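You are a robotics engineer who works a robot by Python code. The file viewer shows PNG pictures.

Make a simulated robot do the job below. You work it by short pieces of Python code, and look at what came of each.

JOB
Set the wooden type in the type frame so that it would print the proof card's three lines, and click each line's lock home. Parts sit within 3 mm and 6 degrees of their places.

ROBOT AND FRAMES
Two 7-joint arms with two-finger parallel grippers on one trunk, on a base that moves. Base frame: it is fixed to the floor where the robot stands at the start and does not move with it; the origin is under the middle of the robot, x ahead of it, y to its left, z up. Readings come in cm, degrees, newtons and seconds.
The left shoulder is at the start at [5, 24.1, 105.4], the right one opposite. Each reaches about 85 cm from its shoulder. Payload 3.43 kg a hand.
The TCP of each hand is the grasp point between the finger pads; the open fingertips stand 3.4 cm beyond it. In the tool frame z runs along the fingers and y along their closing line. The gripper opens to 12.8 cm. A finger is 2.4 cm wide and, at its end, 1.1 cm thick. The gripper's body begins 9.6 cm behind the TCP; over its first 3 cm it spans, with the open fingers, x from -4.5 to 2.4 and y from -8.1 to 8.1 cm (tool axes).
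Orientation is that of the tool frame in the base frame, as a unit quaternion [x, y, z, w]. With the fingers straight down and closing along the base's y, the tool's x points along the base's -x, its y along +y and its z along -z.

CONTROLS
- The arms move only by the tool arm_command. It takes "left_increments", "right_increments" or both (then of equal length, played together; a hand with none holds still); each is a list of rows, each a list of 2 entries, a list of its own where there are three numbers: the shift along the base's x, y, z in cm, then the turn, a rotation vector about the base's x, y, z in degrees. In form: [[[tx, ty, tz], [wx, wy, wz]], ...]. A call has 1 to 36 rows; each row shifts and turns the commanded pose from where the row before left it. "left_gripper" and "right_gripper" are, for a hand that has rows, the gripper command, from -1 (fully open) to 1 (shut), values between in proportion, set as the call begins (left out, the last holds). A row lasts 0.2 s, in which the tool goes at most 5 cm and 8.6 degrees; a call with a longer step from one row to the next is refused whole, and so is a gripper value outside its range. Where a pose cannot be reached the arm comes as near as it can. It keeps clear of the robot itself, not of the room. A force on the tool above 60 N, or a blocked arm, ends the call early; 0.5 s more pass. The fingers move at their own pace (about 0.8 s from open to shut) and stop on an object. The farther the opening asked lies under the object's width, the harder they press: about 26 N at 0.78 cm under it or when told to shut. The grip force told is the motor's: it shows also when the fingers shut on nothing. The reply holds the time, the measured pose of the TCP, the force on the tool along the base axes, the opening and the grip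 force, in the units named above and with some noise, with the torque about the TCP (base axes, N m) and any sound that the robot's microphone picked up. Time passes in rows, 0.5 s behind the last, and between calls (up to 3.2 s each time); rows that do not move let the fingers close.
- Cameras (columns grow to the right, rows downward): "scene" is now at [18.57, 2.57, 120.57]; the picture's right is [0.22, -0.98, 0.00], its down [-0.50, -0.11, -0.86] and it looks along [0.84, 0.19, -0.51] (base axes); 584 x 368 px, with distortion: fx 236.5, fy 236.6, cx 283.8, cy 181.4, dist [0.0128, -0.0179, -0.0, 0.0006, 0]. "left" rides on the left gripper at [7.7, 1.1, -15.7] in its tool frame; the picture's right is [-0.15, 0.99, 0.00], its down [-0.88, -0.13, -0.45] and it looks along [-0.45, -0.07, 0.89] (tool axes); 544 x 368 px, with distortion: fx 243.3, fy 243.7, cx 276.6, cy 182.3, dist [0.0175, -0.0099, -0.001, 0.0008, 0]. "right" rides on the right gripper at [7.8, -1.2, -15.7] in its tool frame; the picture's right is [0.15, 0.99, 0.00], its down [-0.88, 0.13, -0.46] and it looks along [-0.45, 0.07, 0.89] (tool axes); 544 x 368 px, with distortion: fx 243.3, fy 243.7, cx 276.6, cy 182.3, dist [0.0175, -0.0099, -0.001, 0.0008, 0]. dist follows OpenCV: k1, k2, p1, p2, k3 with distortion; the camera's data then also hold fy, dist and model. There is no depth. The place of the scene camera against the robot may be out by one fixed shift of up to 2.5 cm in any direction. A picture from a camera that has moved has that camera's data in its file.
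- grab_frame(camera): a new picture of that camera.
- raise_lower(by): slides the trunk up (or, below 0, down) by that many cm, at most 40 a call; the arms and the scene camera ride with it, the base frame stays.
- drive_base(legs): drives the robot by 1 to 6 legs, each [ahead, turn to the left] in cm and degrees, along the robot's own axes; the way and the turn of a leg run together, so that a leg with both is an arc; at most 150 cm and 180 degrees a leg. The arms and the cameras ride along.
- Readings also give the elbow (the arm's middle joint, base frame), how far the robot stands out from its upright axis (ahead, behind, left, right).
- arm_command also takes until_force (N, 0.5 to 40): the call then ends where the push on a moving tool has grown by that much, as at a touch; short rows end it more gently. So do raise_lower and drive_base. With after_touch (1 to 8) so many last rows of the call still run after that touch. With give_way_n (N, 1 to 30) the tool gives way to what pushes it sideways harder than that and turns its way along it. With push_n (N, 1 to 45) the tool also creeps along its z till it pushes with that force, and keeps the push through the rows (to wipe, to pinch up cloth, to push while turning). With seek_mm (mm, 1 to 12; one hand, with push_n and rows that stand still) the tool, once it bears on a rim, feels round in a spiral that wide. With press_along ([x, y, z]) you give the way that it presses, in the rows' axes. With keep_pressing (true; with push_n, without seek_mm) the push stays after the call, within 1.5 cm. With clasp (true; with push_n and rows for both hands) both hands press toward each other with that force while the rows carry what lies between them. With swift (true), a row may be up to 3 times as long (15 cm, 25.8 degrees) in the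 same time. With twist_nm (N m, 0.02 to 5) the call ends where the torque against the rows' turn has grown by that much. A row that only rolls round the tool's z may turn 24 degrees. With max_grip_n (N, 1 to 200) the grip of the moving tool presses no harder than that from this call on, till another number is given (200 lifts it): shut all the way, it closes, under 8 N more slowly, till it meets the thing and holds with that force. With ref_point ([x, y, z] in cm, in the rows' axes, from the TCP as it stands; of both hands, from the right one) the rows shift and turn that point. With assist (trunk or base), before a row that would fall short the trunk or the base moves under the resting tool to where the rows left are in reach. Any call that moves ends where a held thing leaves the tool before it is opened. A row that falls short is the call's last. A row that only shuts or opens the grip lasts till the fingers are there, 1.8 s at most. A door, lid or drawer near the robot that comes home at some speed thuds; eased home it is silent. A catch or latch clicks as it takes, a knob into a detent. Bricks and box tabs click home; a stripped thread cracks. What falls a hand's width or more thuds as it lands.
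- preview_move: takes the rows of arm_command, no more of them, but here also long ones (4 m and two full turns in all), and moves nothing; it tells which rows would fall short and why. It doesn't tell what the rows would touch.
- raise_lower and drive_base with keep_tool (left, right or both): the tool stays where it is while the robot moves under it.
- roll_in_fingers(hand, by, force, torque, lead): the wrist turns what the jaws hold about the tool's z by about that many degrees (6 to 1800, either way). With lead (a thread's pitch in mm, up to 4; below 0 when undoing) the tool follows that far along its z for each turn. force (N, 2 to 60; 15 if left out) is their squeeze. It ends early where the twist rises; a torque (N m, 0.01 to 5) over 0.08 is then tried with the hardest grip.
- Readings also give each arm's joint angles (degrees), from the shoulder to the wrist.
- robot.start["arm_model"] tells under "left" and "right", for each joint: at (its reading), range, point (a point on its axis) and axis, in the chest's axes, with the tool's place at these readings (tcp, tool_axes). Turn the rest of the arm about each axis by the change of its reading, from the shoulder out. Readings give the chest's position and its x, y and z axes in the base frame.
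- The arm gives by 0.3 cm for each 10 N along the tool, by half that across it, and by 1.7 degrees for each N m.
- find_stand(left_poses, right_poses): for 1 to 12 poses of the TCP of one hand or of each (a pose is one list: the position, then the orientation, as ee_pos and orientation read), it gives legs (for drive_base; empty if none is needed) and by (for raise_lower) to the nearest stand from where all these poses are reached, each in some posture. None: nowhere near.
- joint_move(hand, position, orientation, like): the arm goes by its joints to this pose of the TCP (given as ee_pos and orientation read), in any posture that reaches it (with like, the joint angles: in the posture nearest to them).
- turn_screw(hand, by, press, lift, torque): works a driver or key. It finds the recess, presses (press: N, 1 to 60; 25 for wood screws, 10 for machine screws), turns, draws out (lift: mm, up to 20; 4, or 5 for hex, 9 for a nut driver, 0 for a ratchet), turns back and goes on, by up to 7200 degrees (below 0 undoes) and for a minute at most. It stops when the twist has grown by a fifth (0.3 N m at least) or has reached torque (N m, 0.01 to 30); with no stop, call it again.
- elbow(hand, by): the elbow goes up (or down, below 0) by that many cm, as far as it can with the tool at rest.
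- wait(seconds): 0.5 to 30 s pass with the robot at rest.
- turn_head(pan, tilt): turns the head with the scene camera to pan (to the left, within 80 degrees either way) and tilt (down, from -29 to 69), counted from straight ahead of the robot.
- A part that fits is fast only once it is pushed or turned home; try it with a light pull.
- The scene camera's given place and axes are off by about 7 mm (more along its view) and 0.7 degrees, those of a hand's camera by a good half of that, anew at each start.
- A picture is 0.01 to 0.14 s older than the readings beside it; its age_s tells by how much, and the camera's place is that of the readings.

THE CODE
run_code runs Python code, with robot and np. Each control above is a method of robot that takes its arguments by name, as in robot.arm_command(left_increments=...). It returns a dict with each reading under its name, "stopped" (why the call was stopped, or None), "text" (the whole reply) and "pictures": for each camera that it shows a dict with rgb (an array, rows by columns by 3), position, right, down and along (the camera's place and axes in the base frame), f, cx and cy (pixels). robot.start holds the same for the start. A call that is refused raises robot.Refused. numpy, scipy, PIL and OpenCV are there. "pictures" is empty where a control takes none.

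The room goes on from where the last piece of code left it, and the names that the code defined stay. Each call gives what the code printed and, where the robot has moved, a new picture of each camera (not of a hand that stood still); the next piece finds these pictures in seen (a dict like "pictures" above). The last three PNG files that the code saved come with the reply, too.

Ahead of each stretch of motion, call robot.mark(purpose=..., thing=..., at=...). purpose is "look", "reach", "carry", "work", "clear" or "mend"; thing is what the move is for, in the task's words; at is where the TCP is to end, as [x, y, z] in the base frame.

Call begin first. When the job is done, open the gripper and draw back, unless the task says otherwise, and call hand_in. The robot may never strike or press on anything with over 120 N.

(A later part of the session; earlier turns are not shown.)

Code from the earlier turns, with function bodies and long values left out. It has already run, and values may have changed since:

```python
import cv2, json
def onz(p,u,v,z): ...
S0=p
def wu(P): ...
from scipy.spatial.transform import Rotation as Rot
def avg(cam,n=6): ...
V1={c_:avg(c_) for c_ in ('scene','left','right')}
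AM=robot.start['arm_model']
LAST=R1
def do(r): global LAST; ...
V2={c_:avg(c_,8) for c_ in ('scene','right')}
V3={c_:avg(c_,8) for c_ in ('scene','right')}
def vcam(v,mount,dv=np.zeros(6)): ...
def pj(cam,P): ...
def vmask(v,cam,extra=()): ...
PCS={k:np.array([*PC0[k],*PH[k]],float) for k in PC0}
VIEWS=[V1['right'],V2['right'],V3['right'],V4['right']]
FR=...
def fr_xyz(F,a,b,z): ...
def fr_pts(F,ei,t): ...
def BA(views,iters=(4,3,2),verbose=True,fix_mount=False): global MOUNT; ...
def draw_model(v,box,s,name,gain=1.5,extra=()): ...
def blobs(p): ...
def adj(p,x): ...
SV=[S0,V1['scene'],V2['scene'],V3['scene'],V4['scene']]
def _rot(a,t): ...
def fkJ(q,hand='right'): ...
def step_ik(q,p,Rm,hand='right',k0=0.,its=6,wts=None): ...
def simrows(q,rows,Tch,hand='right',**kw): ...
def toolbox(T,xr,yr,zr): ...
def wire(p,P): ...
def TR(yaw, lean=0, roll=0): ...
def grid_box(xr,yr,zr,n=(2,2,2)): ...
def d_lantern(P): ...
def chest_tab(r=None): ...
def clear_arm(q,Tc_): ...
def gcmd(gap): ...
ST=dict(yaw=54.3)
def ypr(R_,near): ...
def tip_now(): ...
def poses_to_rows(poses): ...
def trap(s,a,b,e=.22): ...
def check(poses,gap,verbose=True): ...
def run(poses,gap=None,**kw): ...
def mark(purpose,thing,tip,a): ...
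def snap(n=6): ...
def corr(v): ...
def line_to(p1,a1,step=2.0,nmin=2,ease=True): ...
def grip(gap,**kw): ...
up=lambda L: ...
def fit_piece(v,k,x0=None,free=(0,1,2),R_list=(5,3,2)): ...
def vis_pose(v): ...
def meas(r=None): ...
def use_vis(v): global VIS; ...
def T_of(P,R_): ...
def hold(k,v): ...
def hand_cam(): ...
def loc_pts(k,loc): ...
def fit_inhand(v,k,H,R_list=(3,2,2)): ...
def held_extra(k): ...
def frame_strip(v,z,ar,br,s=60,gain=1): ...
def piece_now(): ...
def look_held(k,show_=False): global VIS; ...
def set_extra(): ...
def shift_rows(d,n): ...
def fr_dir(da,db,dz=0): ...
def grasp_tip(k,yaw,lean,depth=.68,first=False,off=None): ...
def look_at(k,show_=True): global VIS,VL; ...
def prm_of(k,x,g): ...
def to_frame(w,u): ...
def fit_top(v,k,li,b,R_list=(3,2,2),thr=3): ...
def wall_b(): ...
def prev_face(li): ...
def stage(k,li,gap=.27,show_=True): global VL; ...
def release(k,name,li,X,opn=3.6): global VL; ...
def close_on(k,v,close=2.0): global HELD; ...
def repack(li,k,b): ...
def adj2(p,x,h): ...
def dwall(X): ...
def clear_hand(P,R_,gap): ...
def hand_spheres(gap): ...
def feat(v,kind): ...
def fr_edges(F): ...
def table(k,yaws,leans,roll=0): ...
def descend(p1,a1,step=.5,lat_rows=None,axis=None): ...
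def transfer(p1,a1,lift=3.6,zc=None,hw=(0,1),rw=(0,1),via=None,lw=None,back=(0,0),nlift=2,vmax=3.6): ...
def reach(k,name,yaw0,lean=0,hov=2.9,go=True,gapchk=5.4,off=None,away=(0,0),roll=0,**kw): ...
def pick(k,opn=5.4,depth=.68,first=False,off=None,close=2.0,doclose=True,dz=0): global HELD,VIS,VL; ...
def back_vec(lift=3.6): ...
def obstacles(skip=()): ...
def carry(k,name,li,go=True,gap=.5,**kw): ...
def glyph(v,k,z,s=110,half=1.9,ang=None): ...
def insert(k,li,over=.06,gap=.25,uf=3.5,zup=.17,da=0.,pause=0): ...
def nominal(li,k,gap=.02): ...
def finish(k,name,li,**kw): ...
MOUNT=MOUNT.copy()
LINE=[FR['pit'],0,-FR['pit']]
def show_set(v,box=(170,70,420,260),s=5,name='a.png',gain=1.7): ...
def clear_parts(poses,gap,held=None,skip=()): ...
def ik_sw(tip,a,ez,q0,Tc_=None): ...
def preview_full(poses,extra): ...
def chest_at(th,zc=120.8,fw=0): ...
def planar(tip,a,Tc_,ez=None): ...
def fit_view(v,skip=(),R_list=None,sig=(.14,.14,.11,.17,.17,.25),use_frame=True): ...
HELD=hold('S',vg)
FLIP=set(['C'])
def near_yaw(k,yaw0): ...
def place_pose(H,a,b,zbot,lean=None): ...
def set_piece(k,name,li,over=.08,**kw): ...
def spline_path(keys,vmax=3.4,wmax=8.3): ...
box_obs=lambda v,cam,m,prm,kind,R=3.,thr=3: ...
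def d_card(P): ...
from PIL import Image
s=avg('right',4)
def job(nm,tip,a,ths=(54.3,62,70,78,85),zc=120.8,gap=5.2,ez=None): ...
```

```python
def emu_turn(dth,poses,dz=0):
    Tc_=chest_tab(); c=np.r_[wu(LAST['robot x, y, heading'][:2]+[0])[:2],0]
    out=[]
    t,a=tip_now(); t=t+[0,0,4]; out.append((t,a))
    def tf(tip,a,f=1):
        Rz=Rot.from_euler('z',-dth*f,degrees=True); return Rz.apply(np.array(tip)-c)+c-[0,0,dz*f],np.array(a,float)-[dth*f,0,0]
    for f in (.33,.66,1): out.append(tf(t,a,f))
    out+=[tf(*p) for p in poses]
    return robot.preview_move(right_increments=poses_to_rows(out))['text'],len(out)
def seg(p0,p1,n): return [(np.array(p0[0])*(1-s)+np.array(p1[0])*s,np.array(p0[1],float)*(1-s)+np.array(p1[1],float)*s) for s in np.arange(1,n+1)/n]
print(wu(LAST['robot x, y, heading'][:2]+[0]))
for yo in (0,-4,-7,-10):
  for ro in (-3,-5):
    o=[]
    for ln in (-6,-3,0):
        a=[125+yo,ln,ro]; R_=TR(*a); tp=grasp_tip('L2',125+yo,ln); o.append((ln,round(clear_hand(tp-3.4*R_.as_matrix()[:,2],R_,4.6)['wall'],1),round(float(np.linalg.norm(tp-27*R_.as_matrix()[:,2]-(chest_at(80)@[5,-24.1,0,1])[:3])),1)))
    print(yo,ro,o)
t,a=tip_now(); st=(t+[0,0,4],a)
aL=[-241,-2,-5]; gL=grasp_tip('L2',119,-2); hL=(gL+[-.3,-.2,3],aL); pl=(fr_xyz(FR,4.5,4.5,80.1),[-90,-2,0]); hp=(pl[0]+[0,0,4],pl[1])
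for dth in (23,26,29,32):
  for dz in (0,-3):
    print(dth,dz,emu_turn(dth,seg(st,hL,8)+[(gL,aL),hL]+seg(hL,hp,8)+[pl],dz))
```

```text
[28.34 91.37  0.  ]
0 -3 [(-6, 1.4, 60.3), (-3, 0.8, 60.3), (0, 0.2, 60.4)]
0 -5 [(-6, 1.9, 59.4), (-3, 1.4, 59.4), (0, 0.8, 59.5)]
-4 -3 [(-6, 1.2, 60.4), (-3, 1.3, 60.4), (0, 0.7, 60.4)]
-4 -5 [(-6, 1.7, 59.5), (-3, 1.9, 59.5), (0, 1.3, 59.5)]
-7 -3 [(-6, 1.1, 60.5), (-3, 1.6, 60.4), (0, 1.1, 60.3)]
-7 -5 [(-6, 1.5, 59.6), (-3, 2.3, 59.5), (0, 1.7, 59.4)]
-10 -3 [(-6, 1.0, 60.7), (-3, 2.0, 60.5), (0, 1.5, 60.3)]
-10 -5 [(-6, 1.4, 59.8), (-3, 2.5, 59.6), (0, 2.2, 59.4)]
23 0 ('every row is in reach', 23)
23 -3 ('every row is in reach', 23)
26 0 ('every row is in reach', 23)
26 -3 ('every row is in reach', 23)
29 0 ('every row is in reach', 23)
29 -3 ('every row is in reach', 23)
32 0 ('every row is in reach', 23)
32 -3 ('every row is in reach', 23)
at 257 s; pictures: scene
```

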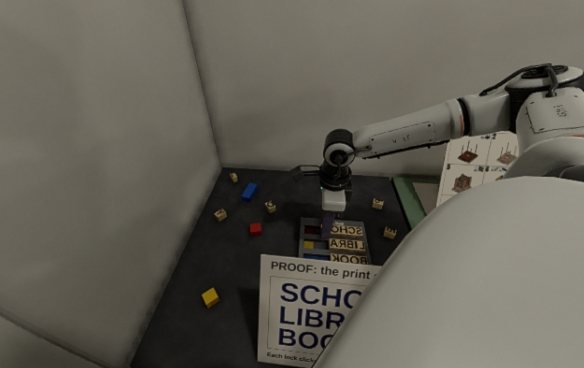

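```python
def trip(g,a,plc,ap,n=8):
    h=(g+[0,0,3],a); hp=(plc+[0,0,4],ap); return seg(st,h,n)+[(g,a),h]+seg(h,hp,n)+[(plc,ap)]
for dth in (18,22,26,29):
    print('dth',dth)
    print('  L2',emu_turn(dth,trip(grasp_tip('L2',119,-2),[-241,-2,-5],fr_xyz(FR,4.5,4.3,80.1),[-90,-2,0]))[0][:150])
    for yo in (0,5): print('  R2',yo,emu_turn(dth,trip(grasp_tip('R2',42+yo,7),[-318+yo,7,0],fr_xyz(FR,0,2.5,80.2),[-90,7,0],10))[0][:150])
    for ln in (-14,-9): print('  Y',ln,emu_turn(dth,trip(grasp_tip('Y',-135,ln),[-135,ln,0],fr_xyz(FR,0,4.5,80.3),[-90,ln,0]))[0][:150])
    print('  blue',emu_turn(dth,trip(grasp_tip('blue',-12,0),[-12,0,0],fr_xyz(FR,-4.5,4.5,80.0),[-90,0,0]))[0][:150])
    print('  yel',emu_turn(dth,trip(grasp_tip('yellow',-138,0),[-138,0,0],fr_xyz(FR,0,6.5,80.0),[-90,0,0]))[0][:150])
for yo in (0,-4,-7):
  for ro in (0,3):
    print(yo,ro,[(ln,round(clear_hand(grasp_tip('Y',-129+yo,ln)-3.4*TR(-129+yo,ln,ro).as_matrix()[:,2],TR(-129+yo,ln,ro),4.8)['wall'],1)) for ln in (-14,-12,-10,-8,-6)])
```

```text
dth 18
  L2 every row is in reach
  R2 0 every row is in reach
  R2 5 every row is in reach
  Y -14 every row is in reach
  Y -9 every row is in reach
  blue every row is in reach
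  yel every row is in reach
dth 22
  L2 every row is in reach
  R2 0 every row is in reach
  R2 5 every row is in reach
  Y -14 every row is in reach
  Y -9 every row is in reach
  blue every row is in reach
  yel every row is in reach
dth 26
  L2 every row is in reach
  R2 0 every row is in reach
  R2 5 every row is in reach
  Y -14 every row is in reach
  Y -9 every row is in reach
  blue every row is in reach
  yel every row is in reach
dth 29
  L2 every row is in reach
  R2 0 every row is in reach
  R2 5 every row is in reach
  Y -14 every row is in reach
  Y -9 every row is in reach
  blue every row is in reach
  yel every row is in reach
0 0 [(-14, 2.0), (-12, 1.4), (-10, 0.8), (-8, 0.2), (-6, -0.3)]
0 3 [(-14, 1.3), (-12, 0.7), (-10, 0.2), (-8, -0.4), (-6, -1.0)]
-4 0 [(-14, 2.1), (-12, 1.6), (-10, 1.0), (-8, 0.5), (-6, -0.1)]
-4 3 [(-14, 1.4), (-12, 0.8), (-10, 0.3), (-8, -0.3), (-6, -0.8)]
-7 0 [(-14, 2.2), (-12, 1.7), (-10, 1.1), (-8, 0.6), (-6, 0.1)]
-7 3 [(-14, 1.4), (-12, 0.9), (-10, 0.4), (-8, -0.1), (-6, -0.7)]
at 257 s; pictures: scene
```

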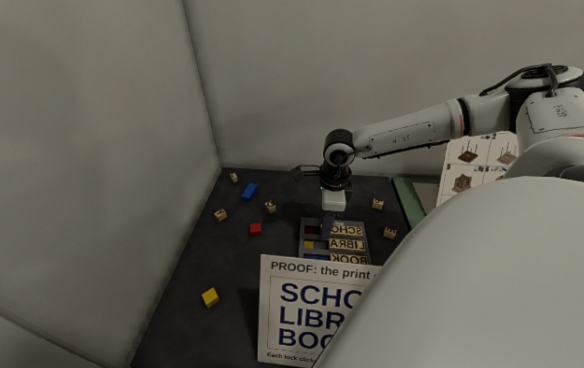

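```python
def im_of(p):
    if 'pictures' in p: p=p['pictures']['scene']
    if 'scene' in p: p=p['scene']
    return p
L=[]
for nm in ('S0','A0','V1','V2','V3','V4'):
    try:
        p=im_of(globals()[nm]); print(nm,p['rgb'].shape,wu(p['position']),wu(p['along'])); L.append(p)
    except Exception as e: print(nm,type(globals()[nm]),e)
print(len(SV))
ims=[cv2.resize(np.clip(p['rgb']*1.5,0,255).astype(np.uint8),(730,460)) for p in L[:6]]
while len(ims)<6: ims.append(ims[0]*0)
Image.fromarray(np.vstack([np.hstack(ims[i:i+2]) for i in (0,2,4)])).save('a.png')
l=avg('left',4); Image.fromarray(np.clip(l['rgb']*1.6,0,255).astype(np.uint8)).resize((1088,736),Image.LANCZOS).save('b.png'); print(wu(l['position']),wu(l['along']),wu(l['right']),wu(l['down']))
```

```text
S0 (368, 584, 3) [ 10.38  15.61 120.57] [ 0.42  0.75 -0.51]
A0 <class 'numpy.float64'> argument of type 'numpy.float64' is not iterable
V1 (368, 584, 3) [ 28.04  66.44 128.36] [ 0.66  0.34 -0.67]
V2 (368, 584, 3) [ 28.04  66.44 133.85] [ 0.66  0.34 -0.67]
V3 (368, 584, 3) [ 35.21  92.74 133.84] [ 0.66  0.33 -0.67]
V4 (368, 584, 3) [ 43.45  98.17 133.84] [ 0.74  0.08 -0.67]
5
[-12.82 104.18  59.43] [ 0.32  0.33 -0.89] [-0.72  0.7  -0.  ] [0.62 0.64 0.45]
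at 257 s; pictures: a.png, b.png
```

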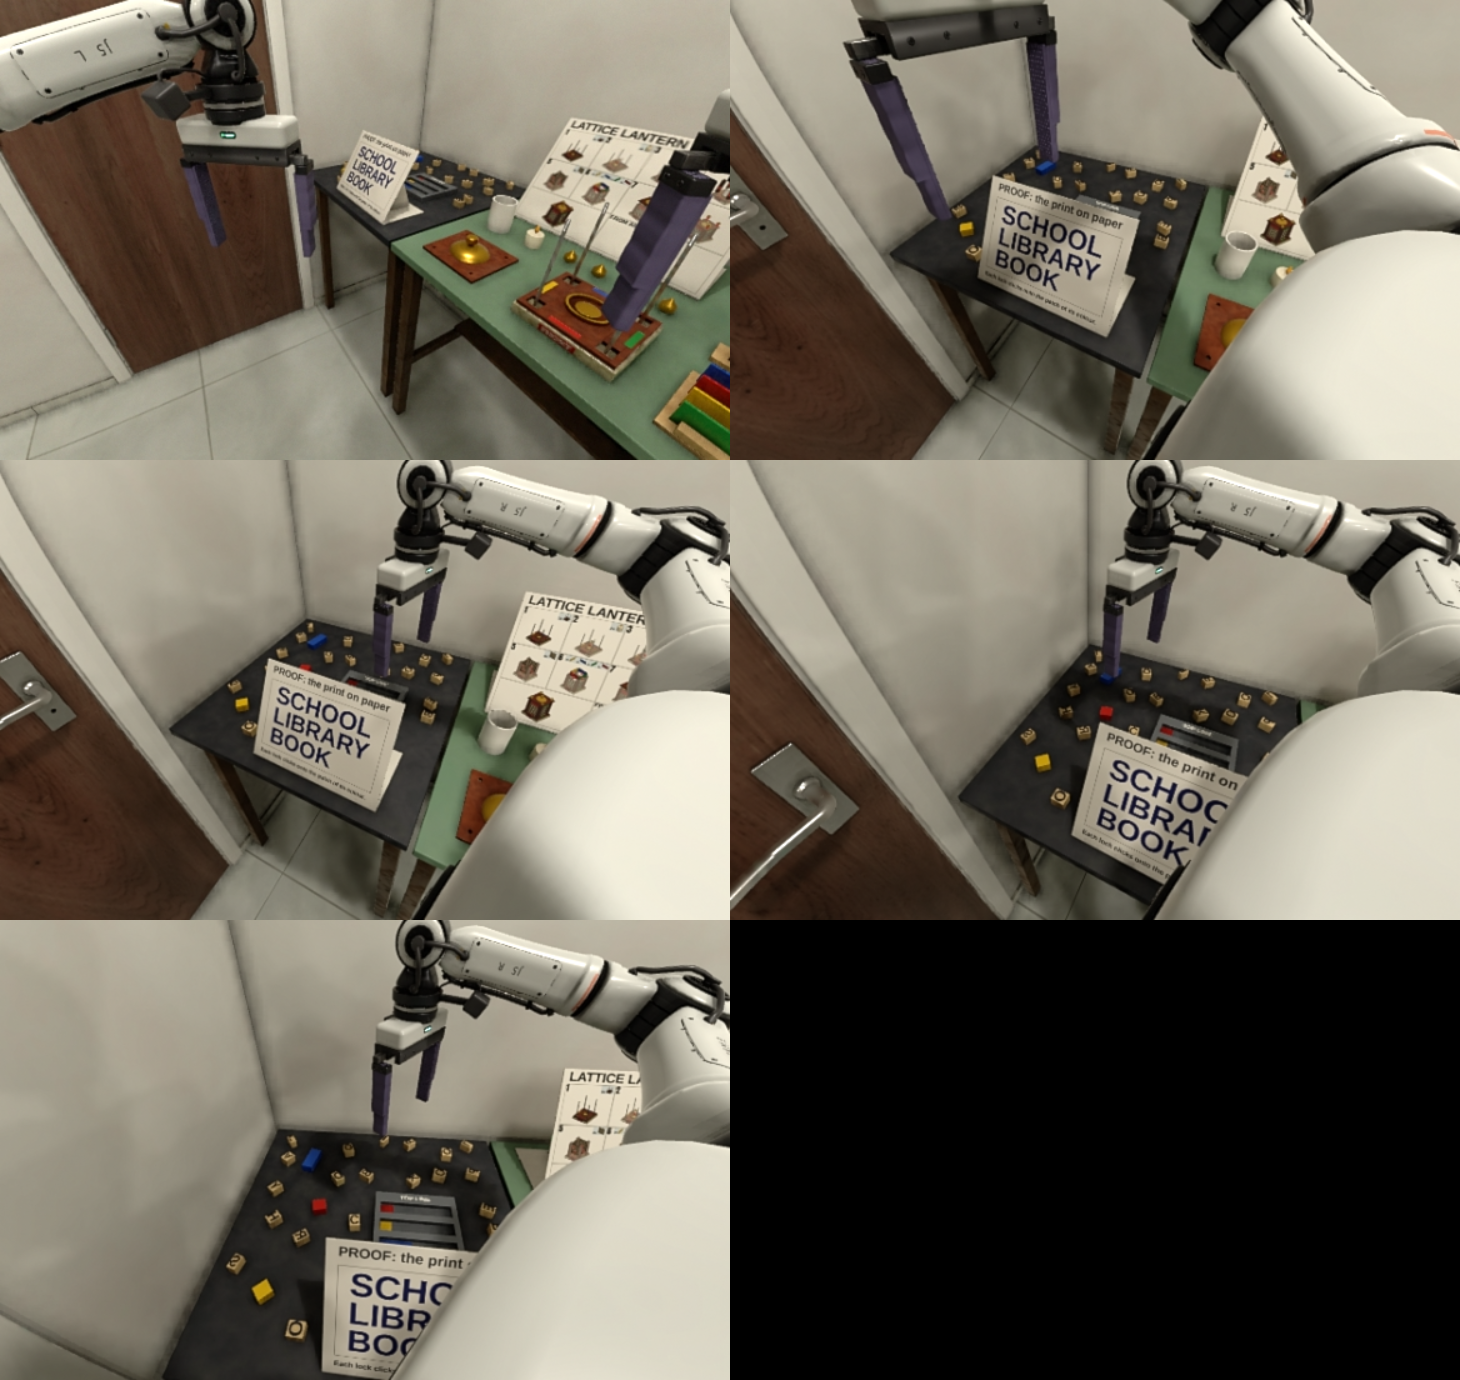

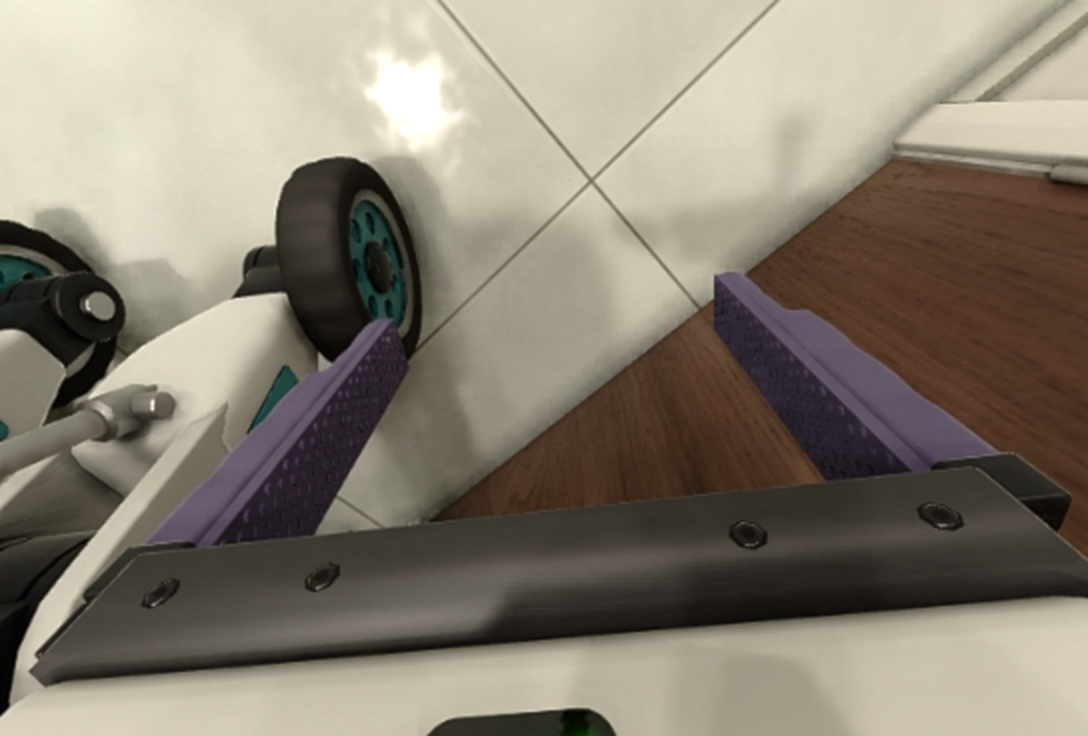

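```python
cen=np.array([28.34,91.37]); h=np.radians(54.3)
def rel(P):
    d=np.array(P[:2])-cen; return np.round([d[0]*np.cos(h)+d[1]*np.sin(h),-d[0]*np.sin(h)+d[1]*np.cos(h),np.linalg.norm(d),np.degrees(np.arctan2(d[1],d[0]))],1)
for nm,(x,y),z in (('hub',(379,263),8),('hub',(379,263),10),('tyre far',(340,157),8),('tyre top',(300,230),16),('tyre',(422,290),5),('tyre',(400,360),8),('w2 hub',(97,306),20),('w2',(0,222),8),('w2',(80,400),8)):
    P=wu(onz(l,x/2,y/2,z)); print(nm,P,rel(P))
p1=im_of(V1); p2=im_of(V2); p0=im_of(S0); p3=im_of(V3)
def up_(p,box,s=5,g=2.2): x0,y0,x1,y1=box; return cv2.resize(np.clip(p['rgb'][y0:y1,x0:x1]*g,0,255).astype(np.uint8),None,fx=s,fy=s,interpolation=cv2.INTER_CUBIC)
Image.fromarray(np.hstack([up_(p0,(240,180,360,350)),up_(p1,(260,198,380,368))])).save('a.png')
```

```text
hub [ 10.4 101.3   8. ] [ -2.4  20.4  20.5 151. ]
hub [  9.49 101.41  10.  ] [ -2.8  21.2  21.4 151.9]
tyre far [ 4.65 92.4   8.  ] [-13.   19.8  23.7 177.5]
tyre top [ 9.38 95.2  16.  ] [ -8.   17.6  19.3 168.6]
tyre [ 10.74 106.52   5.  ] [  2.   23.1  23.2 139.3]
tyre [ 18.04 110.02   8.  ] [  9.1  19.2  21.3 118.9]
w2 hub [25.31 87.56 20.  ] [  -4.9    0.2    4.9 -128.5]
w2 [35.06 71.59  8.  ] [-12.1 -17.   20.9 -71.2]
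w2 [50.62 86.2   8.  ] [  8.8 -21.1  22.9 -13.1]
at 257 s; pictures: a.png
```

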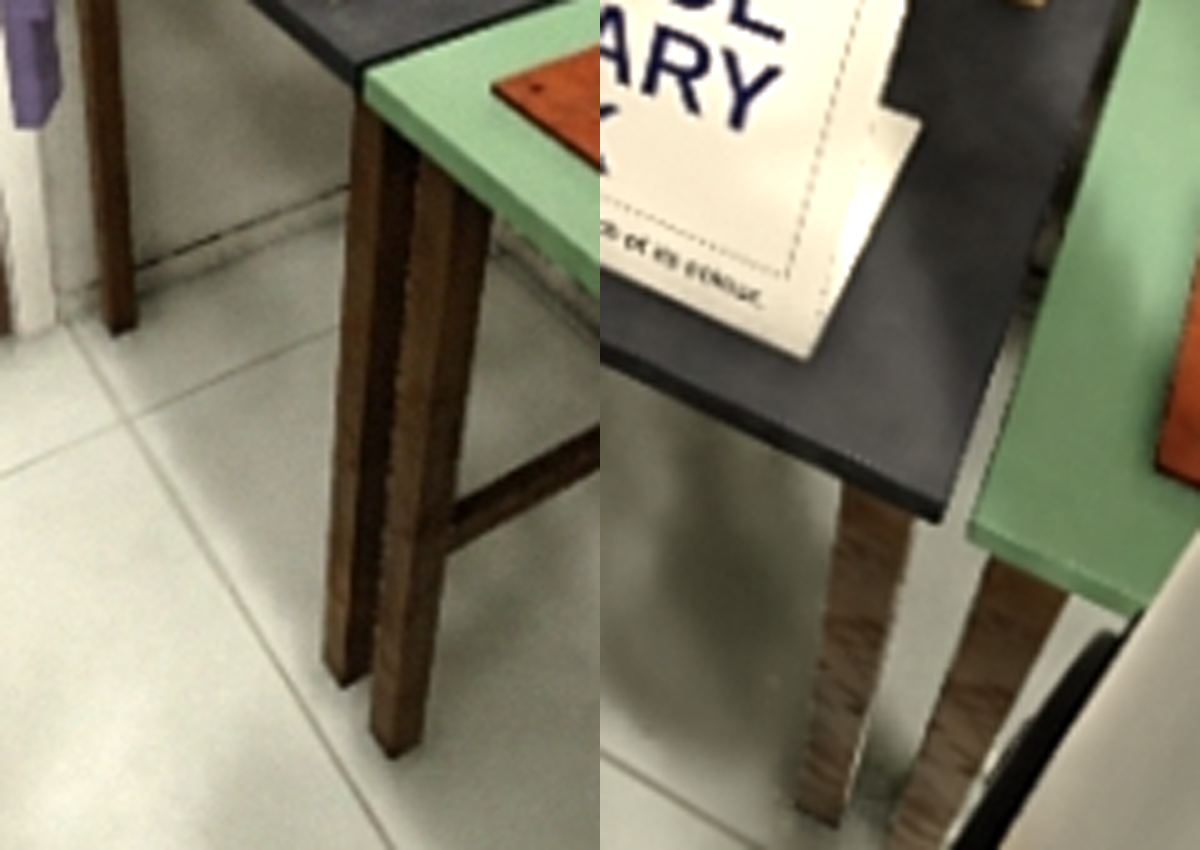

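```python
t,a=tip_now()
poses=[(t+np.array([0,0,1.0]),a),(t+np.array([0,0,3.4]),a),(t+np.array([1.2,-.5,5.6]),a+[-3,0,0]),(t+np.array([2.2,-1,6.3]),a+[-7,0,0])]
ok,mins,pv=check(poses,5.2)
if ok:
    r=run(poses)
    aL=[-241,-3,-5]; gL=grasp_tip('L2',119,-3); mark('reach','type L for SCHOOL',gL,aL)
    r=do(robot.drive_base(legs=[[0,26]])); ST['yaw']+=26
    print(r['text']); print(tip_now(),wu(r['right_elbow']),wu(r['robot x, y, heading'][:2]+[0]))
```

```text
4 rows {'wall': (20.1, 3), 'card': (11.2, 0), 'lant': (22.5, 3), 'awall': (21.2, 3), 'acard': (15.3, 0), 'alant': (5.0, 0), '-err': (-0.0, 3)} q_end [  97.   94. -111.  115.  -96.   77.   -6.] elbow [ 76.33  63.15 120.25] | every row is in reach
stop: None | tip [85.2  91.   86.61] ang [-97.78  -0.47   0.02] | elbow [ 76.01  62.72 119.76] | q [  96.   94. -109.  115.  -96.   78.   -6.] | gap 3.61 gf 0.1 | F [-0.24 -0.72 -0.4 ] | chest z 120.57
time_s: 260.1
left_ee_pos: [61.49, 69.98, 43.58]
left_orientation: [-0.272, 0.962, -0.001, -0.001]
left_force: [0.2, 0.3, 0.1]
left_torque: [-0.05, 0.01, 0.03]
left_finger_gap: 12.8
left_grasp_force: 0.1
left_joint angles: [-31.6, 33.9, -39.6, 51.3, -163.7, 6.5, -145.8]
left_elbow: [60.36, 69.36, 97.06]
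right_ee_pos: [139.33, 16.8, 89.91]
right_orientation: [0.87, 0.493, 0.002, 0.0]
right_force: [-0.3, -0.3, -0.2]
right_torque: [0.0, 0.02, 0.03]
right_finger_gap: 3.61
right_grasp_force: 0.2
right_joint angles: [96.0, 94.0, -109.3, 115.2, -96.2, 78.0, -5.7]
right_elbow: [119.99, -5.3, 119.8]
trunk travel left (down, up): [-37.7, 2.4]
robot x, y, heading: [87.17, 39.28, 31.5]
stands out: [41.5, 28.0, 48.0, 61.0]
chest position: [87.36, 39.14, 120.59]
chest axes: [[0.8539, 0.5204, 0.0], [-0.5204, 0.8539, 0.0001], [0.0, -0.0001, 1.0]]
head pan, tilt: [-48.1, 42.0]
stops so far: 1
(array([ 79.74, 115.5 ,  86.51]), array([-72.42,  -0.2 ,   0.11])) [ 83.48  86.36 119.8 ] [28.34 91.31  0.  ]
at 260 s; pictures: scene, right, left
```

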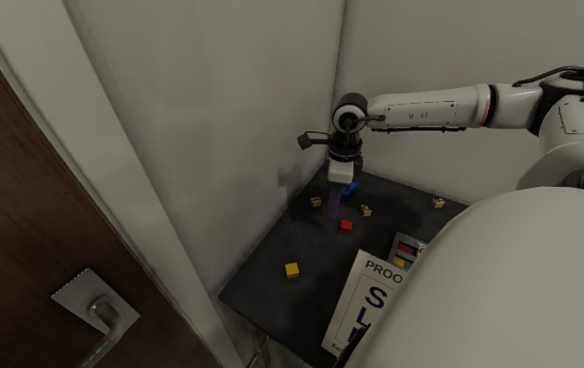

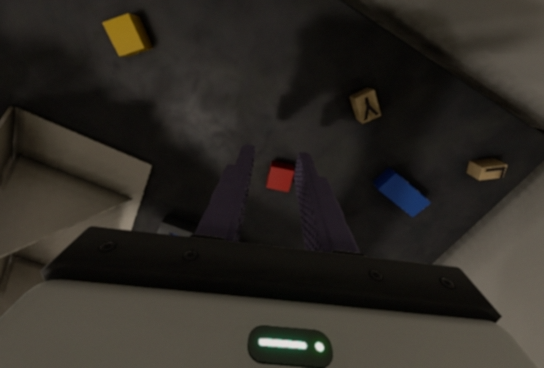

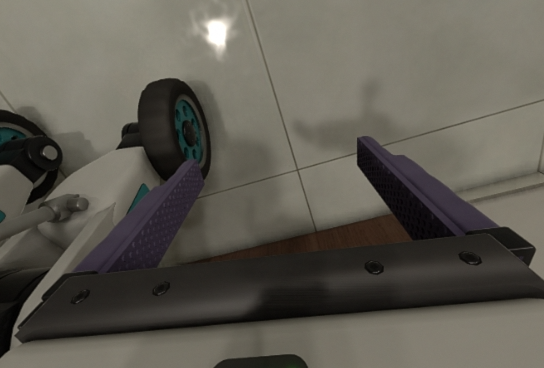

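```python
v=snap(10); v['extra']=set_extra(); fv=fit_view(v,use_frame=False); print(fv); use_vis(v); vT=v
for k in ('red','blue','yellow','Y','L2'): print(k,fit_piece(v,k,free=(0,1,2,3),R_list=(3,2,2)),PCS[k])
draw_model(v,(0,0,544,280),2.7,'a.png',1.7)
def patch(v,k,half=26,s=9,g=2.4):
    cam=vcam(v,MOUNT,v['dv']); uv=pj(cam,np.array([[*PCS[k][:2],79.]]))[0]
    a=cv2.getRectSubPix(v['rgb'].astype(np.float32),(2*half,2*half),tuple(map(float,uv))); a=cv2.resize(a,None,fx=s,fy=s,interpolation=cv2.INTER_CUBIC)
    return np.clip(255*(np.clip(a*g,0,255)/255)**.75,0,255).astype(np.uint8)
Image.fromarray(np.hstack([patch(v,'red'),patch(v,'yellow'),patch(v,'blue')])).save('b.png')
```

```text
(array([-0.07,  0.05, -0.03,  0.02,  0.06,  0.31]), 357, 0.18)
tip read [ 79.74 115.5   86.51] [-72.42  -0.2    0.11] seen [ 79.65 115.66  86.45] [-72.09  -0.2    0.18]
red (array([ 82.44, 111.44,  13.94,   2.78]), (48, 0.12)) [ 82.44 111.45  13.12   2.81]
blue (array([ 97.36, 116.18,  78.28,   6.69]), (102, 0.09)) [ 97.4  116.18  78.25   6.68]
yellow (array([ 62.97, 118.24, 131.17,   2.58]), (82, 0.1)) [ 62.98 118.24 131.7    2.63]
Y (array([ 86.8 , 122.97, -38.12,   2.  ]), (64, 0.08)) [ 86.78 122.96 -38.69   1.98]
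L2 (array([104.45, 123.3 , 216.18,   1.51]), (58, 0.17)) [104.36 123.29 214.97   1.67]
at 260 s; pictures: a.png, b.png
```

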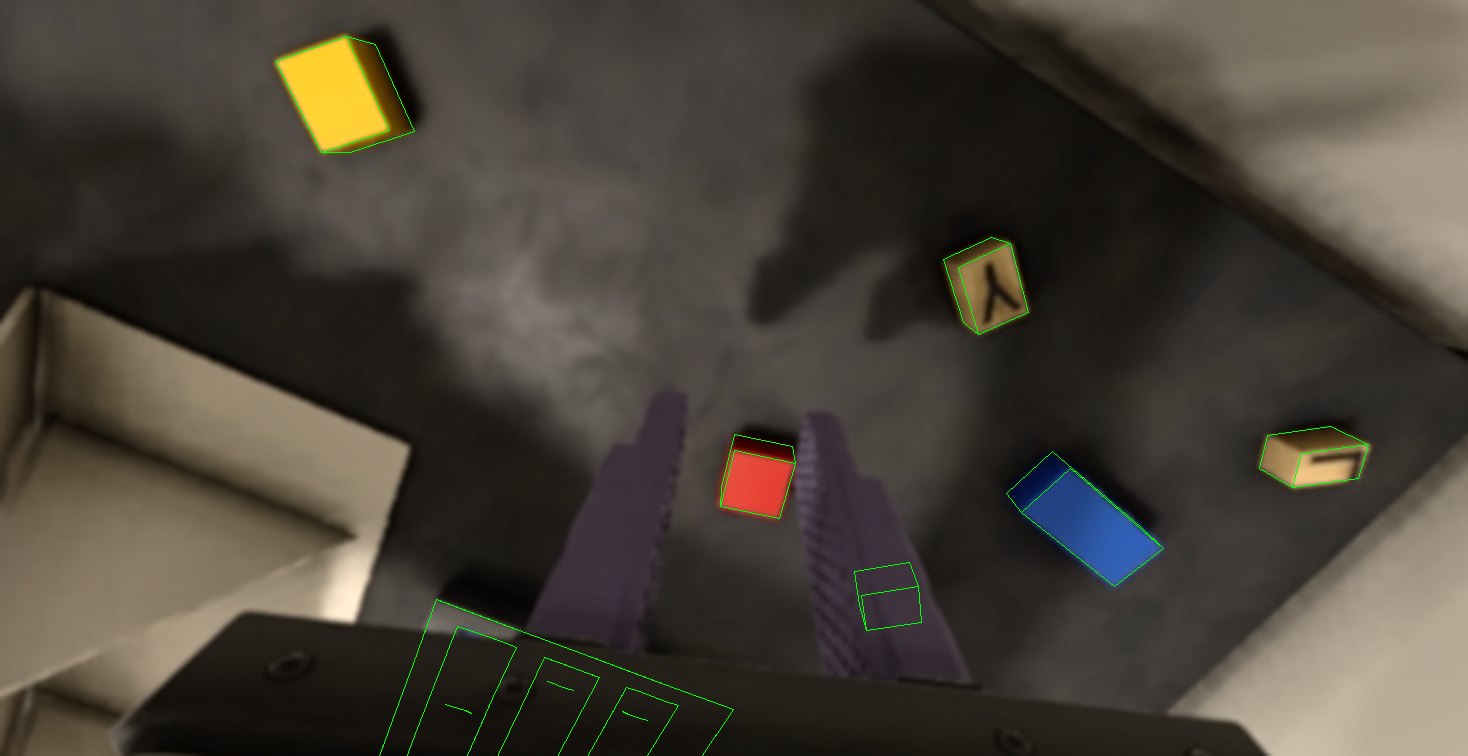

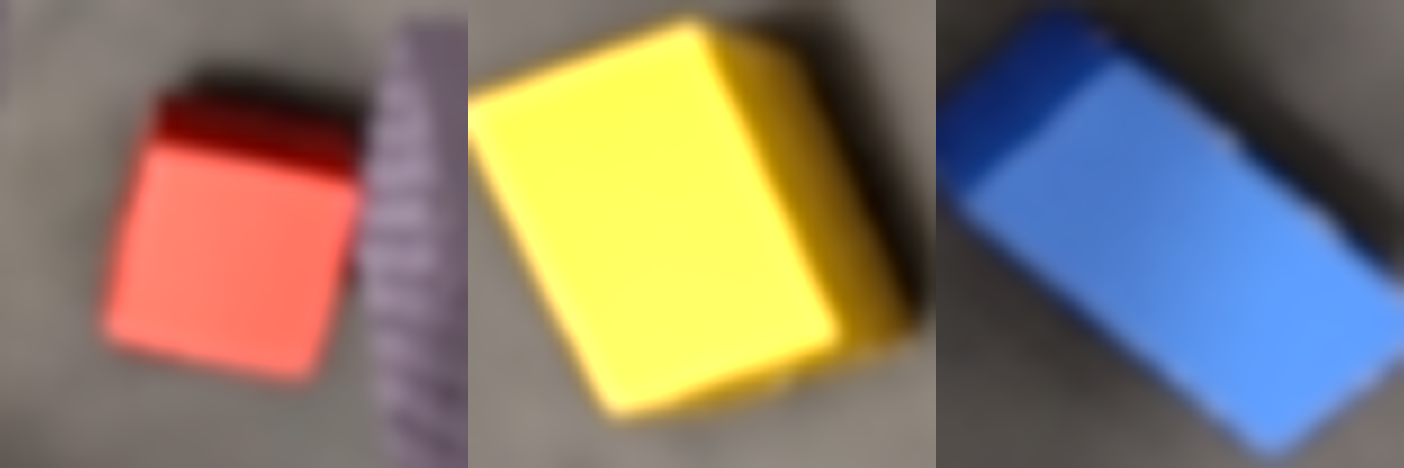

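```python
vT['sig']=np.array([.1,.1,.1,.25,.25,.25]); VIEWS.append(vT)
def face_img(v,k,ang,half,dist,s=60):
    cam=vcam(v,MOUNT,v['dv']); n=np.array([np.cos(np.radians(ang)),np.sin(np.radians(ang)),0]); t=np.array([-n[1],n[0],0]); c0=np.array([*PCS[k][:2],0])+n*dist
    tt=np.arange(-half,half,1/s); zz=np.arange(80.3,77.75,-1/s); P=c0+tt[None,:,None]*t+zz[:,None,None]*np.array([0,0,1.])
    d=cam[1]-(c0+[0,0,79]); D=np.linalg.norm(d); cs=d@n/D
    if ((P.reshape(-1,3)-cam[1])@cam[0])[:,2].min()<4: return None,0
    uv=pj(cam,P).astype(np.float32)
    if uv.min()<2 or uv[...,0].max()>541 or uv[...,1].max()>365: return None,0
    if vmask(v,cam,())[uv[...,1].astype(int),uv[...,0].astype(int)].mean()>.15: return None,0
    return cv2.remap(v['rgb'].astype(np.float32),uv[...,0],uv[...,1],cv2.INTER_CUBIC),cs/D*243
rows_=[]
for k,ang,dist in [('red',13.4+90*i,1.39) for i in range(4)]+[('yellow',131.7,1.39),('yellow',311.7,1.39),('yellow',41.7,1.3)]:
    L=[face_img(v,k,ang,1.7,dist,55) for v in VIEWS]; L=sorted([x for x in L if x[0] is not None and x[1]>.8],key=lambda x:-x[1])[:7]; print(k,ang,[round(x[1],1) for x in L])
    ims=[np.clip(255*(np.clip(x[0],0,255)/np.percentile(x[0],99.5))**.55,0,255).astype(np.uint8) for x in L]
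    if not ims: continue
    while len(ims)<7: ims.append(ims[0]*0)
    rows_.append(np.hstack(ims))
Image.fromarray(np.vstack(rows_)).save('a.png')
```

```text
red 13.4 []
red 103.4 [np.float64(3.9), np.float64(3.0), np.float64(1.8)]
red 193.4 [np.float64(2.5), np.float64(1.8), np.float64(0.9)]
red 283.4 [np.float64(5.2), np.float64(2.4), np.float64(1.4)]
yellow 131.7 []
yellow 311.7 [np.float64(2.8), np.float64(2.7), np.float64(1.9), np.float64(1.6), np.float64(1.0)]
yellow 41.7 [np.float64(4.6), np.float64(3.9), np.float64(3.1)]
at 260 s; pictures: a.png
```

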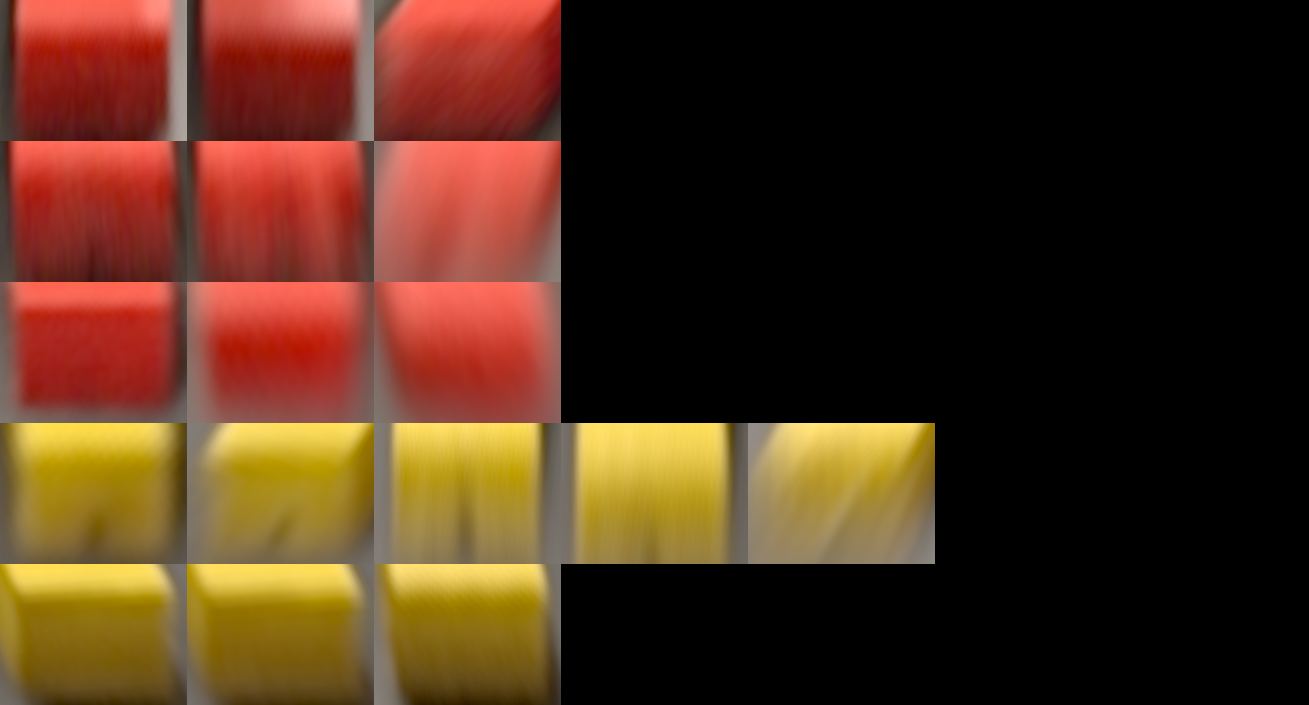

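```python
YOFF={'L2':-6}
def near_yaw(k,yaw0):
    y=PCS[k][2]+(90 if k in FLIP else -90)+YOFF.get(k,0); return y+360*np.round((yaw0-y)/360)
PCS['red'][2]=13.4
for kw in (dict(hw=(0,1),rw=(0,.85),via=(89,115)),dict(hw=(0.05,1),rw=(0,.88),via=(90,116.5)),dict(hw=(0.1,1),rw=(0,.9),via=(90,117))):
    reach('L2','type L for SCHOOL',-241,lean=-3,roll=-5,go=False,gapchk=5.0,away=(-.3,-.3),lift=0,zc=None,lw=(.2,.85),**kw)
```

```text
27 rows {'wall': (2.7, 26), 'card': (11.6, 1), 'lant': (43.5, 11), 'awall': (3.0, 26), 'acard': (14.6, 26), 'alant': (17.1, 10), '-err': (-0.0, 26)} q_end [  86.   67. -114.   44.  -76.   67.  117.] elbow [ 82.99 100.62 118.79] | every row is in reach
  at grip (2.1, 27) (11.6, 1) every row is in reach
26 rows {'wall': (2.7, 25), 'card': (11.5, 0), 'lant': (44.7, 10), 'awall': (3.0, 25), 'acard': (14.6, 25), 'alant': (18.2, 9), '-err': (-0.0, 25)} q_end [  86.   67. -113.   44.  -76.   67.  117.] elbow [ 82.99 100.61 118.77] | every row is in reach
  at grip (2.1, 26) (11.5, 0) every row is in reach
26 rows {'wall': (2.7, 25), 'card': (11.5, 0), 'lant': (45.0, 10), 'awall': (3.0, 25), 'acard': (14.6, 25), 'alant': (18.4, 9), '-err': (-0.0, 25)} q_end [  86.   67. -113.   44.  -76.   67.  117.] elbow [ 82.99 100.61 118.76] | every row is in reach
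  at grip (2.1, 26) (11.5, 0) every row is in reach
at 260 s; pictures: scene
```

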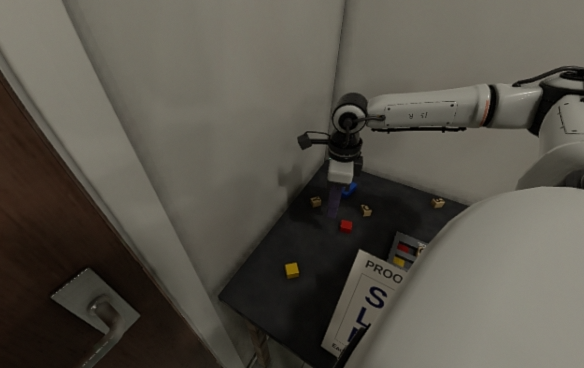

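```python
ok=reach('L2','type L for SCHOOL',-241,lean=-3,roll=-5,go=True,gapchk=5.0,away=(-.3,-.3),lift=0,zc=None,lw=(.2,.85),hw=(0,1),rw=(0,.85),via=(89,115.5)); print(ok)
```

```text
27 rows {'wall': (2.7, 26), 'card': (11.6, 1), 'lant': (43.9, 10), 'awall': (3.0, 26), 'acard': (14.6, 26), 'alant': (17.5, 9), '-err': (-0.0, 26)} q_end [  86.   67. -113.   44.  -76.   67.  117.] elbow [ 82.99 100.61 118.77] | every row is in reach
  at grip (2.1, 27) (11.6, 1) every row is in reach
stop: None | tip [103.97 122.46  82.38] ang [-241.45   -2.89   -5.12] | elbow [ 83.13 100.79 118.59] | q [  85.   67. -112.   44.  -77.   67.  117.] | gap 3.61 gf 0.0 | F [-0.7  -0.18 -0.1 ] | chest z 120.59
tip read [103.97 122.46  82.38] [-241.45   -2.89   -5.12] seen [103.98 122.57  82.29] [-241.33   -2.9    -5.03]
fit (array([ 0.03,  0.12,  0.03, -0.04,  0.  , -0.  ]), 318, 0.15) | piece L2 [104.43 123.32 214.22   1.68] (40, 0.05) was [104.36 123.29 214.97   1.67]
True
at 266 s; pictures: scene, right, a.png
```

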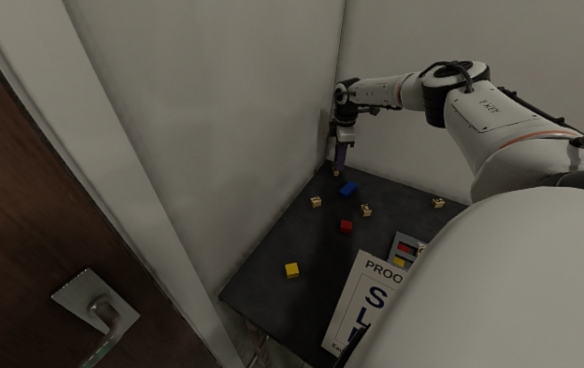

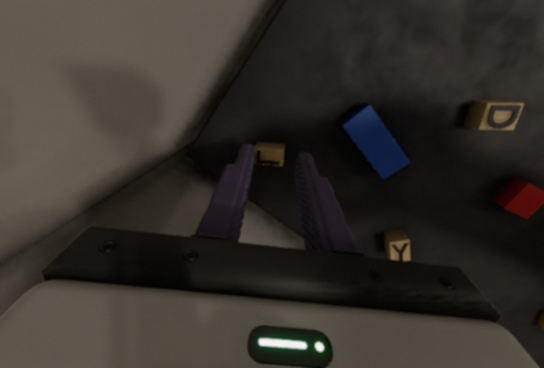

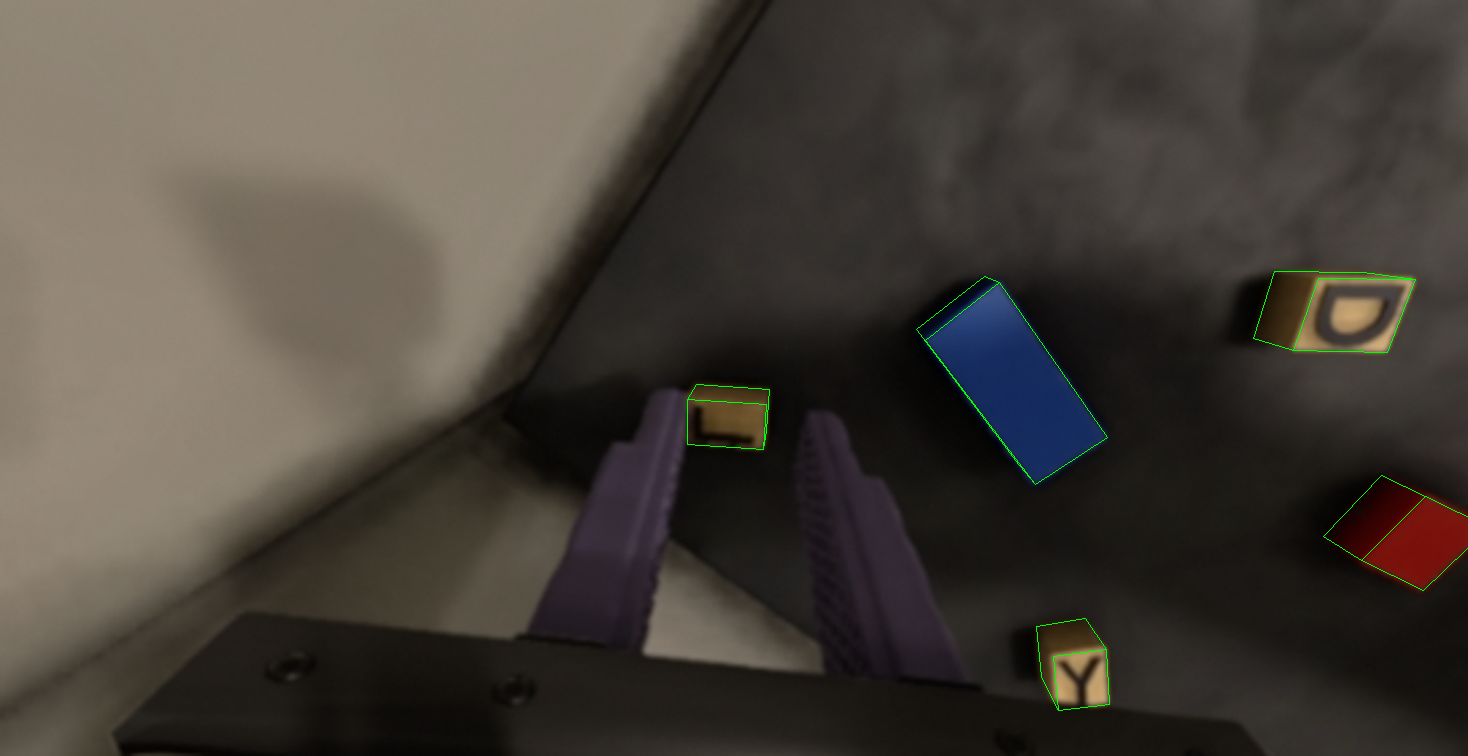

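```python
ok=pick('L2',opn=5.2,depth=.63); print(ok)
```

```text
stop: None | tip [104.83 122.72  79.41] ang [-241.45   -2.8    -5.18] | elbow [ 81.96 102.96 116.39] | q [  78.   62. -110.   34.  -72.   65.  112.] | gap 5.19 gf 0.0 | F [-0.78  0.02 -0.2 ] | chest z 120.59
tip read [104.83 122.72  79.41] [-241.45   -2.8    -5.18] seen [104.91 122.83  79.51] [-241.4    -2.84   -5.15]
fit (array([ 0.18,  0.04,  0.06,  0.09, -0.09,  0.01]), 143, 0.15) | piece [104.53 123.37 213.69   1.68] (66, 0.23) | want tip [104.67 122.83  79.41]
grip: stop None tip [104.81 122.72  79.49] [-241.45   -2.8    -5.18] gap 2.72 gf 25.6 F [ 0.18 -0.56  0.  ]
    left_mean force : [-0.2, -0.15, 0.02]
    right_mean force : [-0.13, -0.16, 0.08]
tip read [104.81 122.72  79.49] [-241.45   -2.8    -5.18] seen [104.81 122.79  79.45] [-241.35   -2.71   -5.1 ]
held [-0.71  0.    4.75] inhand [0.05 0.04] {'L': (19, -0.21), 'R': (19, 0.08), 'near': (27, -0.46), 'far': (4, -1.23)}
True
at 269 s; pictures: scene, right, a.png, b.png
```

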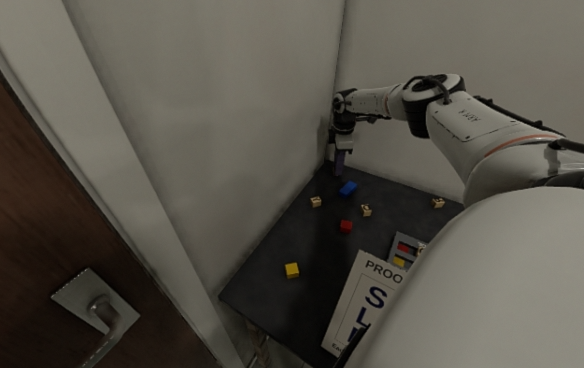

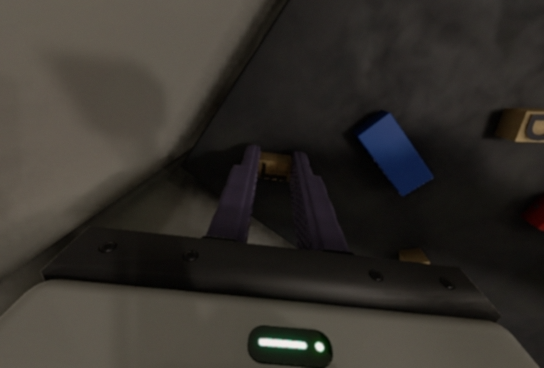

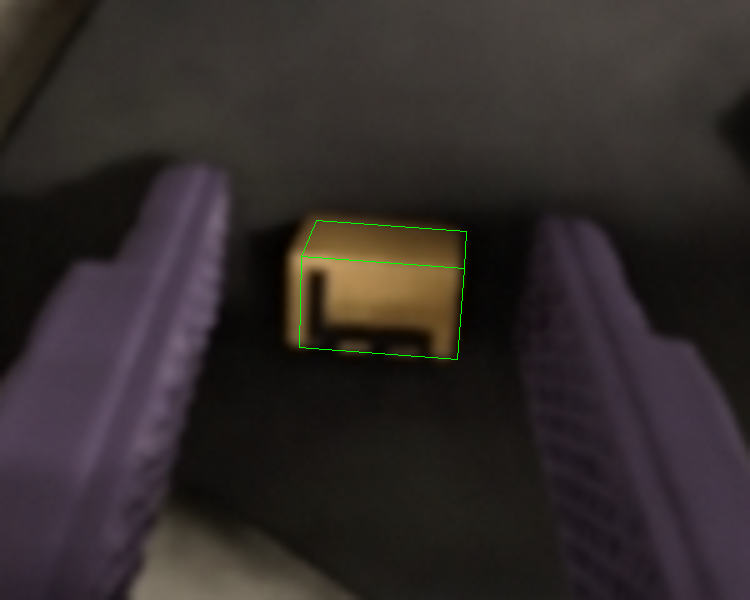

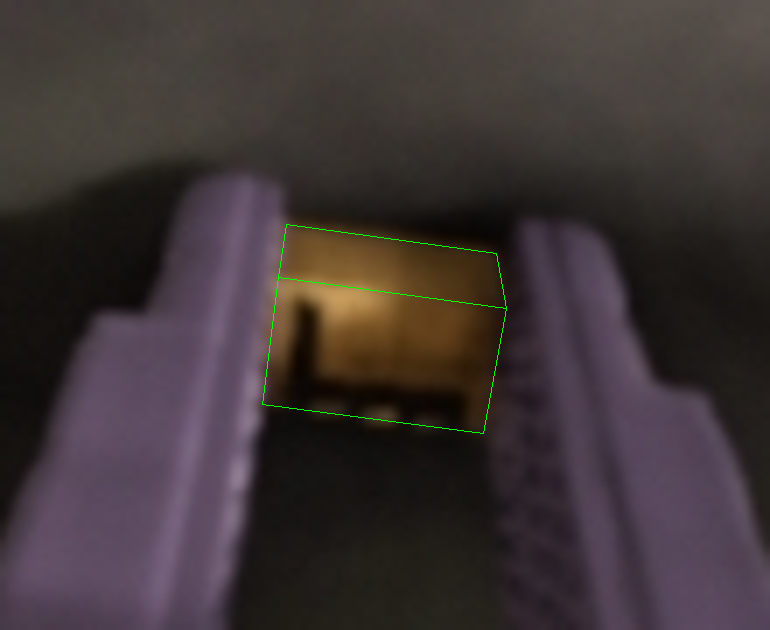

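```python
kw=dict(back=(-.9,-.6),hw=(0,.8),rw=(.08,.92),lw=(.2,.8))
tip,a=place_pose(HELD,LINE[0],prev_face(0)+.5+PCS['L2'][3]/2,FR['zt']+1.25); print(tip,a)
poses=transfer(tip,a,zc=85.3,**kw); ok,mins,pv=check(poses,2.8); print(clear_parts(poses,2.8,'L2'))
print([round(clear_hand(np.array(t)-3.4*TR(*a_).as_matrix()[:,2],TR(*a_),2.8)['wall'],1) for t,a_ in poses])
if ok and mins['wall'][0]>1.5:
    print(set_piece('L2','type L for SCHOOL',0,over=.08,**kw))
```

```text
[83.04 95.06 82.48] [-90.79  -2.72   0.  ]
26 rows {'wall': (2.2, 0), 'card': (12.0, 20), 'lant': (24.8, 24), 'awall': (2.9, 0), 'acard': (14.1, 0), 'alant': (7.6, 15), '-err': (-0.0, 25)} q_end [  84.  133. -112.  125. -102.   64.  -16.] elbow [ 73.07  68.22 121.87] | every row is in reach
(0.5, 'O4', 25)
[2.2, 2.9, 3.0, 3.3, 3.7, 3.9, 4.1, 4.7, 5.6, 6.7, 7.9, 9.4, 11.1, 13.0, 15.1, 17.2, 19.2, 21.1, 22.0, 22.3, 22.4, 22.4, 22.5, 22.6, 22.6, 22.6]
26 rows {'wall': (2.2, 0), 'card': (12.0, 20), 'lant': (24.8, 24), 'awall': (2.9, 0), 'acard': (14.1, 0), 'alant': (7.6, 15), '-err': (-0.0, 25)} q_end [  84.  133. -112.  125. -102.   64.  -16.] elbow [ 73.07  68.22 121.87] | every row is in reach
  parts (0.5, 'O4', 25)
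stop: None | tip [82.87 94.84 82.52] ang [-91.    -3.     0.13] | elbow [ 72.72  68.16 121.85] | q [  84.  134. -112.  125. -101.   64.  -17.] | gap 2.7 gf 25.5 | F [ 0.01 -0.14  0.2 ] | chest z 120.34
fit (array([-0.09,  0.05,  0.02,  0.01,  0.05, -0.06]), 228, 0.2) inhand [0.06 0.01] {'L': (19, -0.21), 'R': (19, -0.32), 'near': (27, -0.4), 'far': (3, -1.9)} 
  piece a,b,zbot [ 4.43  4.41 81.03] rot [ 0.18  0.05 -0.12]
stop: None | tip [83.15 94.89 81.63] ang [-91.    -3.     0.13] | elbow [ 73.09  68.24 121.3 ] | q [  84.  134. -113.  124. -102.   62.  -17.] | gap 2.7 gf 25.2 | F [ 0.53 -0.6   0.6 ] | chest z 120.34
fit (array([-0.02, -0.03,  0.04, -0.03,  0.1 , -0.05]), 224, 0.2) inhand [0.05 0.01] {'L': (19, -0.22), 'R': (19, -0.29), 'near': (27, -0.64), 'far': (12, -1.28)} 
  piece a,b,zbot [ 4.48  4.37 80.11] rot [ 0.23 -0.1  -0.19]
rows 11 slide from row 8 b 4.37 -> 3.94
stop: None | tip [83.15 94.38 80.45] ang [-90.64  -2.68   0.02] | elbow [ 73.3   68.4  121.07] | q [  86.  133. -117.  123. -104.   61.  -17.] | gap 2.7 gf 25.6 | F [ 0.01 -0.14 -0.4 ] | chest z 120.69
fit (array([-0.07,  0.15,  0.01,  0.05,  0.07, -0.07]), 234, 0.2) inhand [0.07 0.01] {'L': (19, 0.01), 'R': (19, -0.26), 'near': (27, -0.47), 'far': (0, None)} 
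  piece a,b,zbot [ 4.49  4.04 78.91] rot [-0.08 -0.02  0.16]
  nominal 4.02
grip: stop None tip [83.17 94.37 80.45] [-90.64  -2.68   0.02] gap 3.6 gf 0.1 F [ 0.22 -0.2  -0.5 ]
    left_mean force : [-0.12, -0.06, 0.17]
    right_mean force : [0.16, -0.12, -0.16]
tip read [83.17 94.37 80.45] [-90.64  -2.68   0.02] seen [83.04 94.43 80.32] [-90.69  -2.58   0.03]
True
at 279 s; pictures: scene, right, a.png
```

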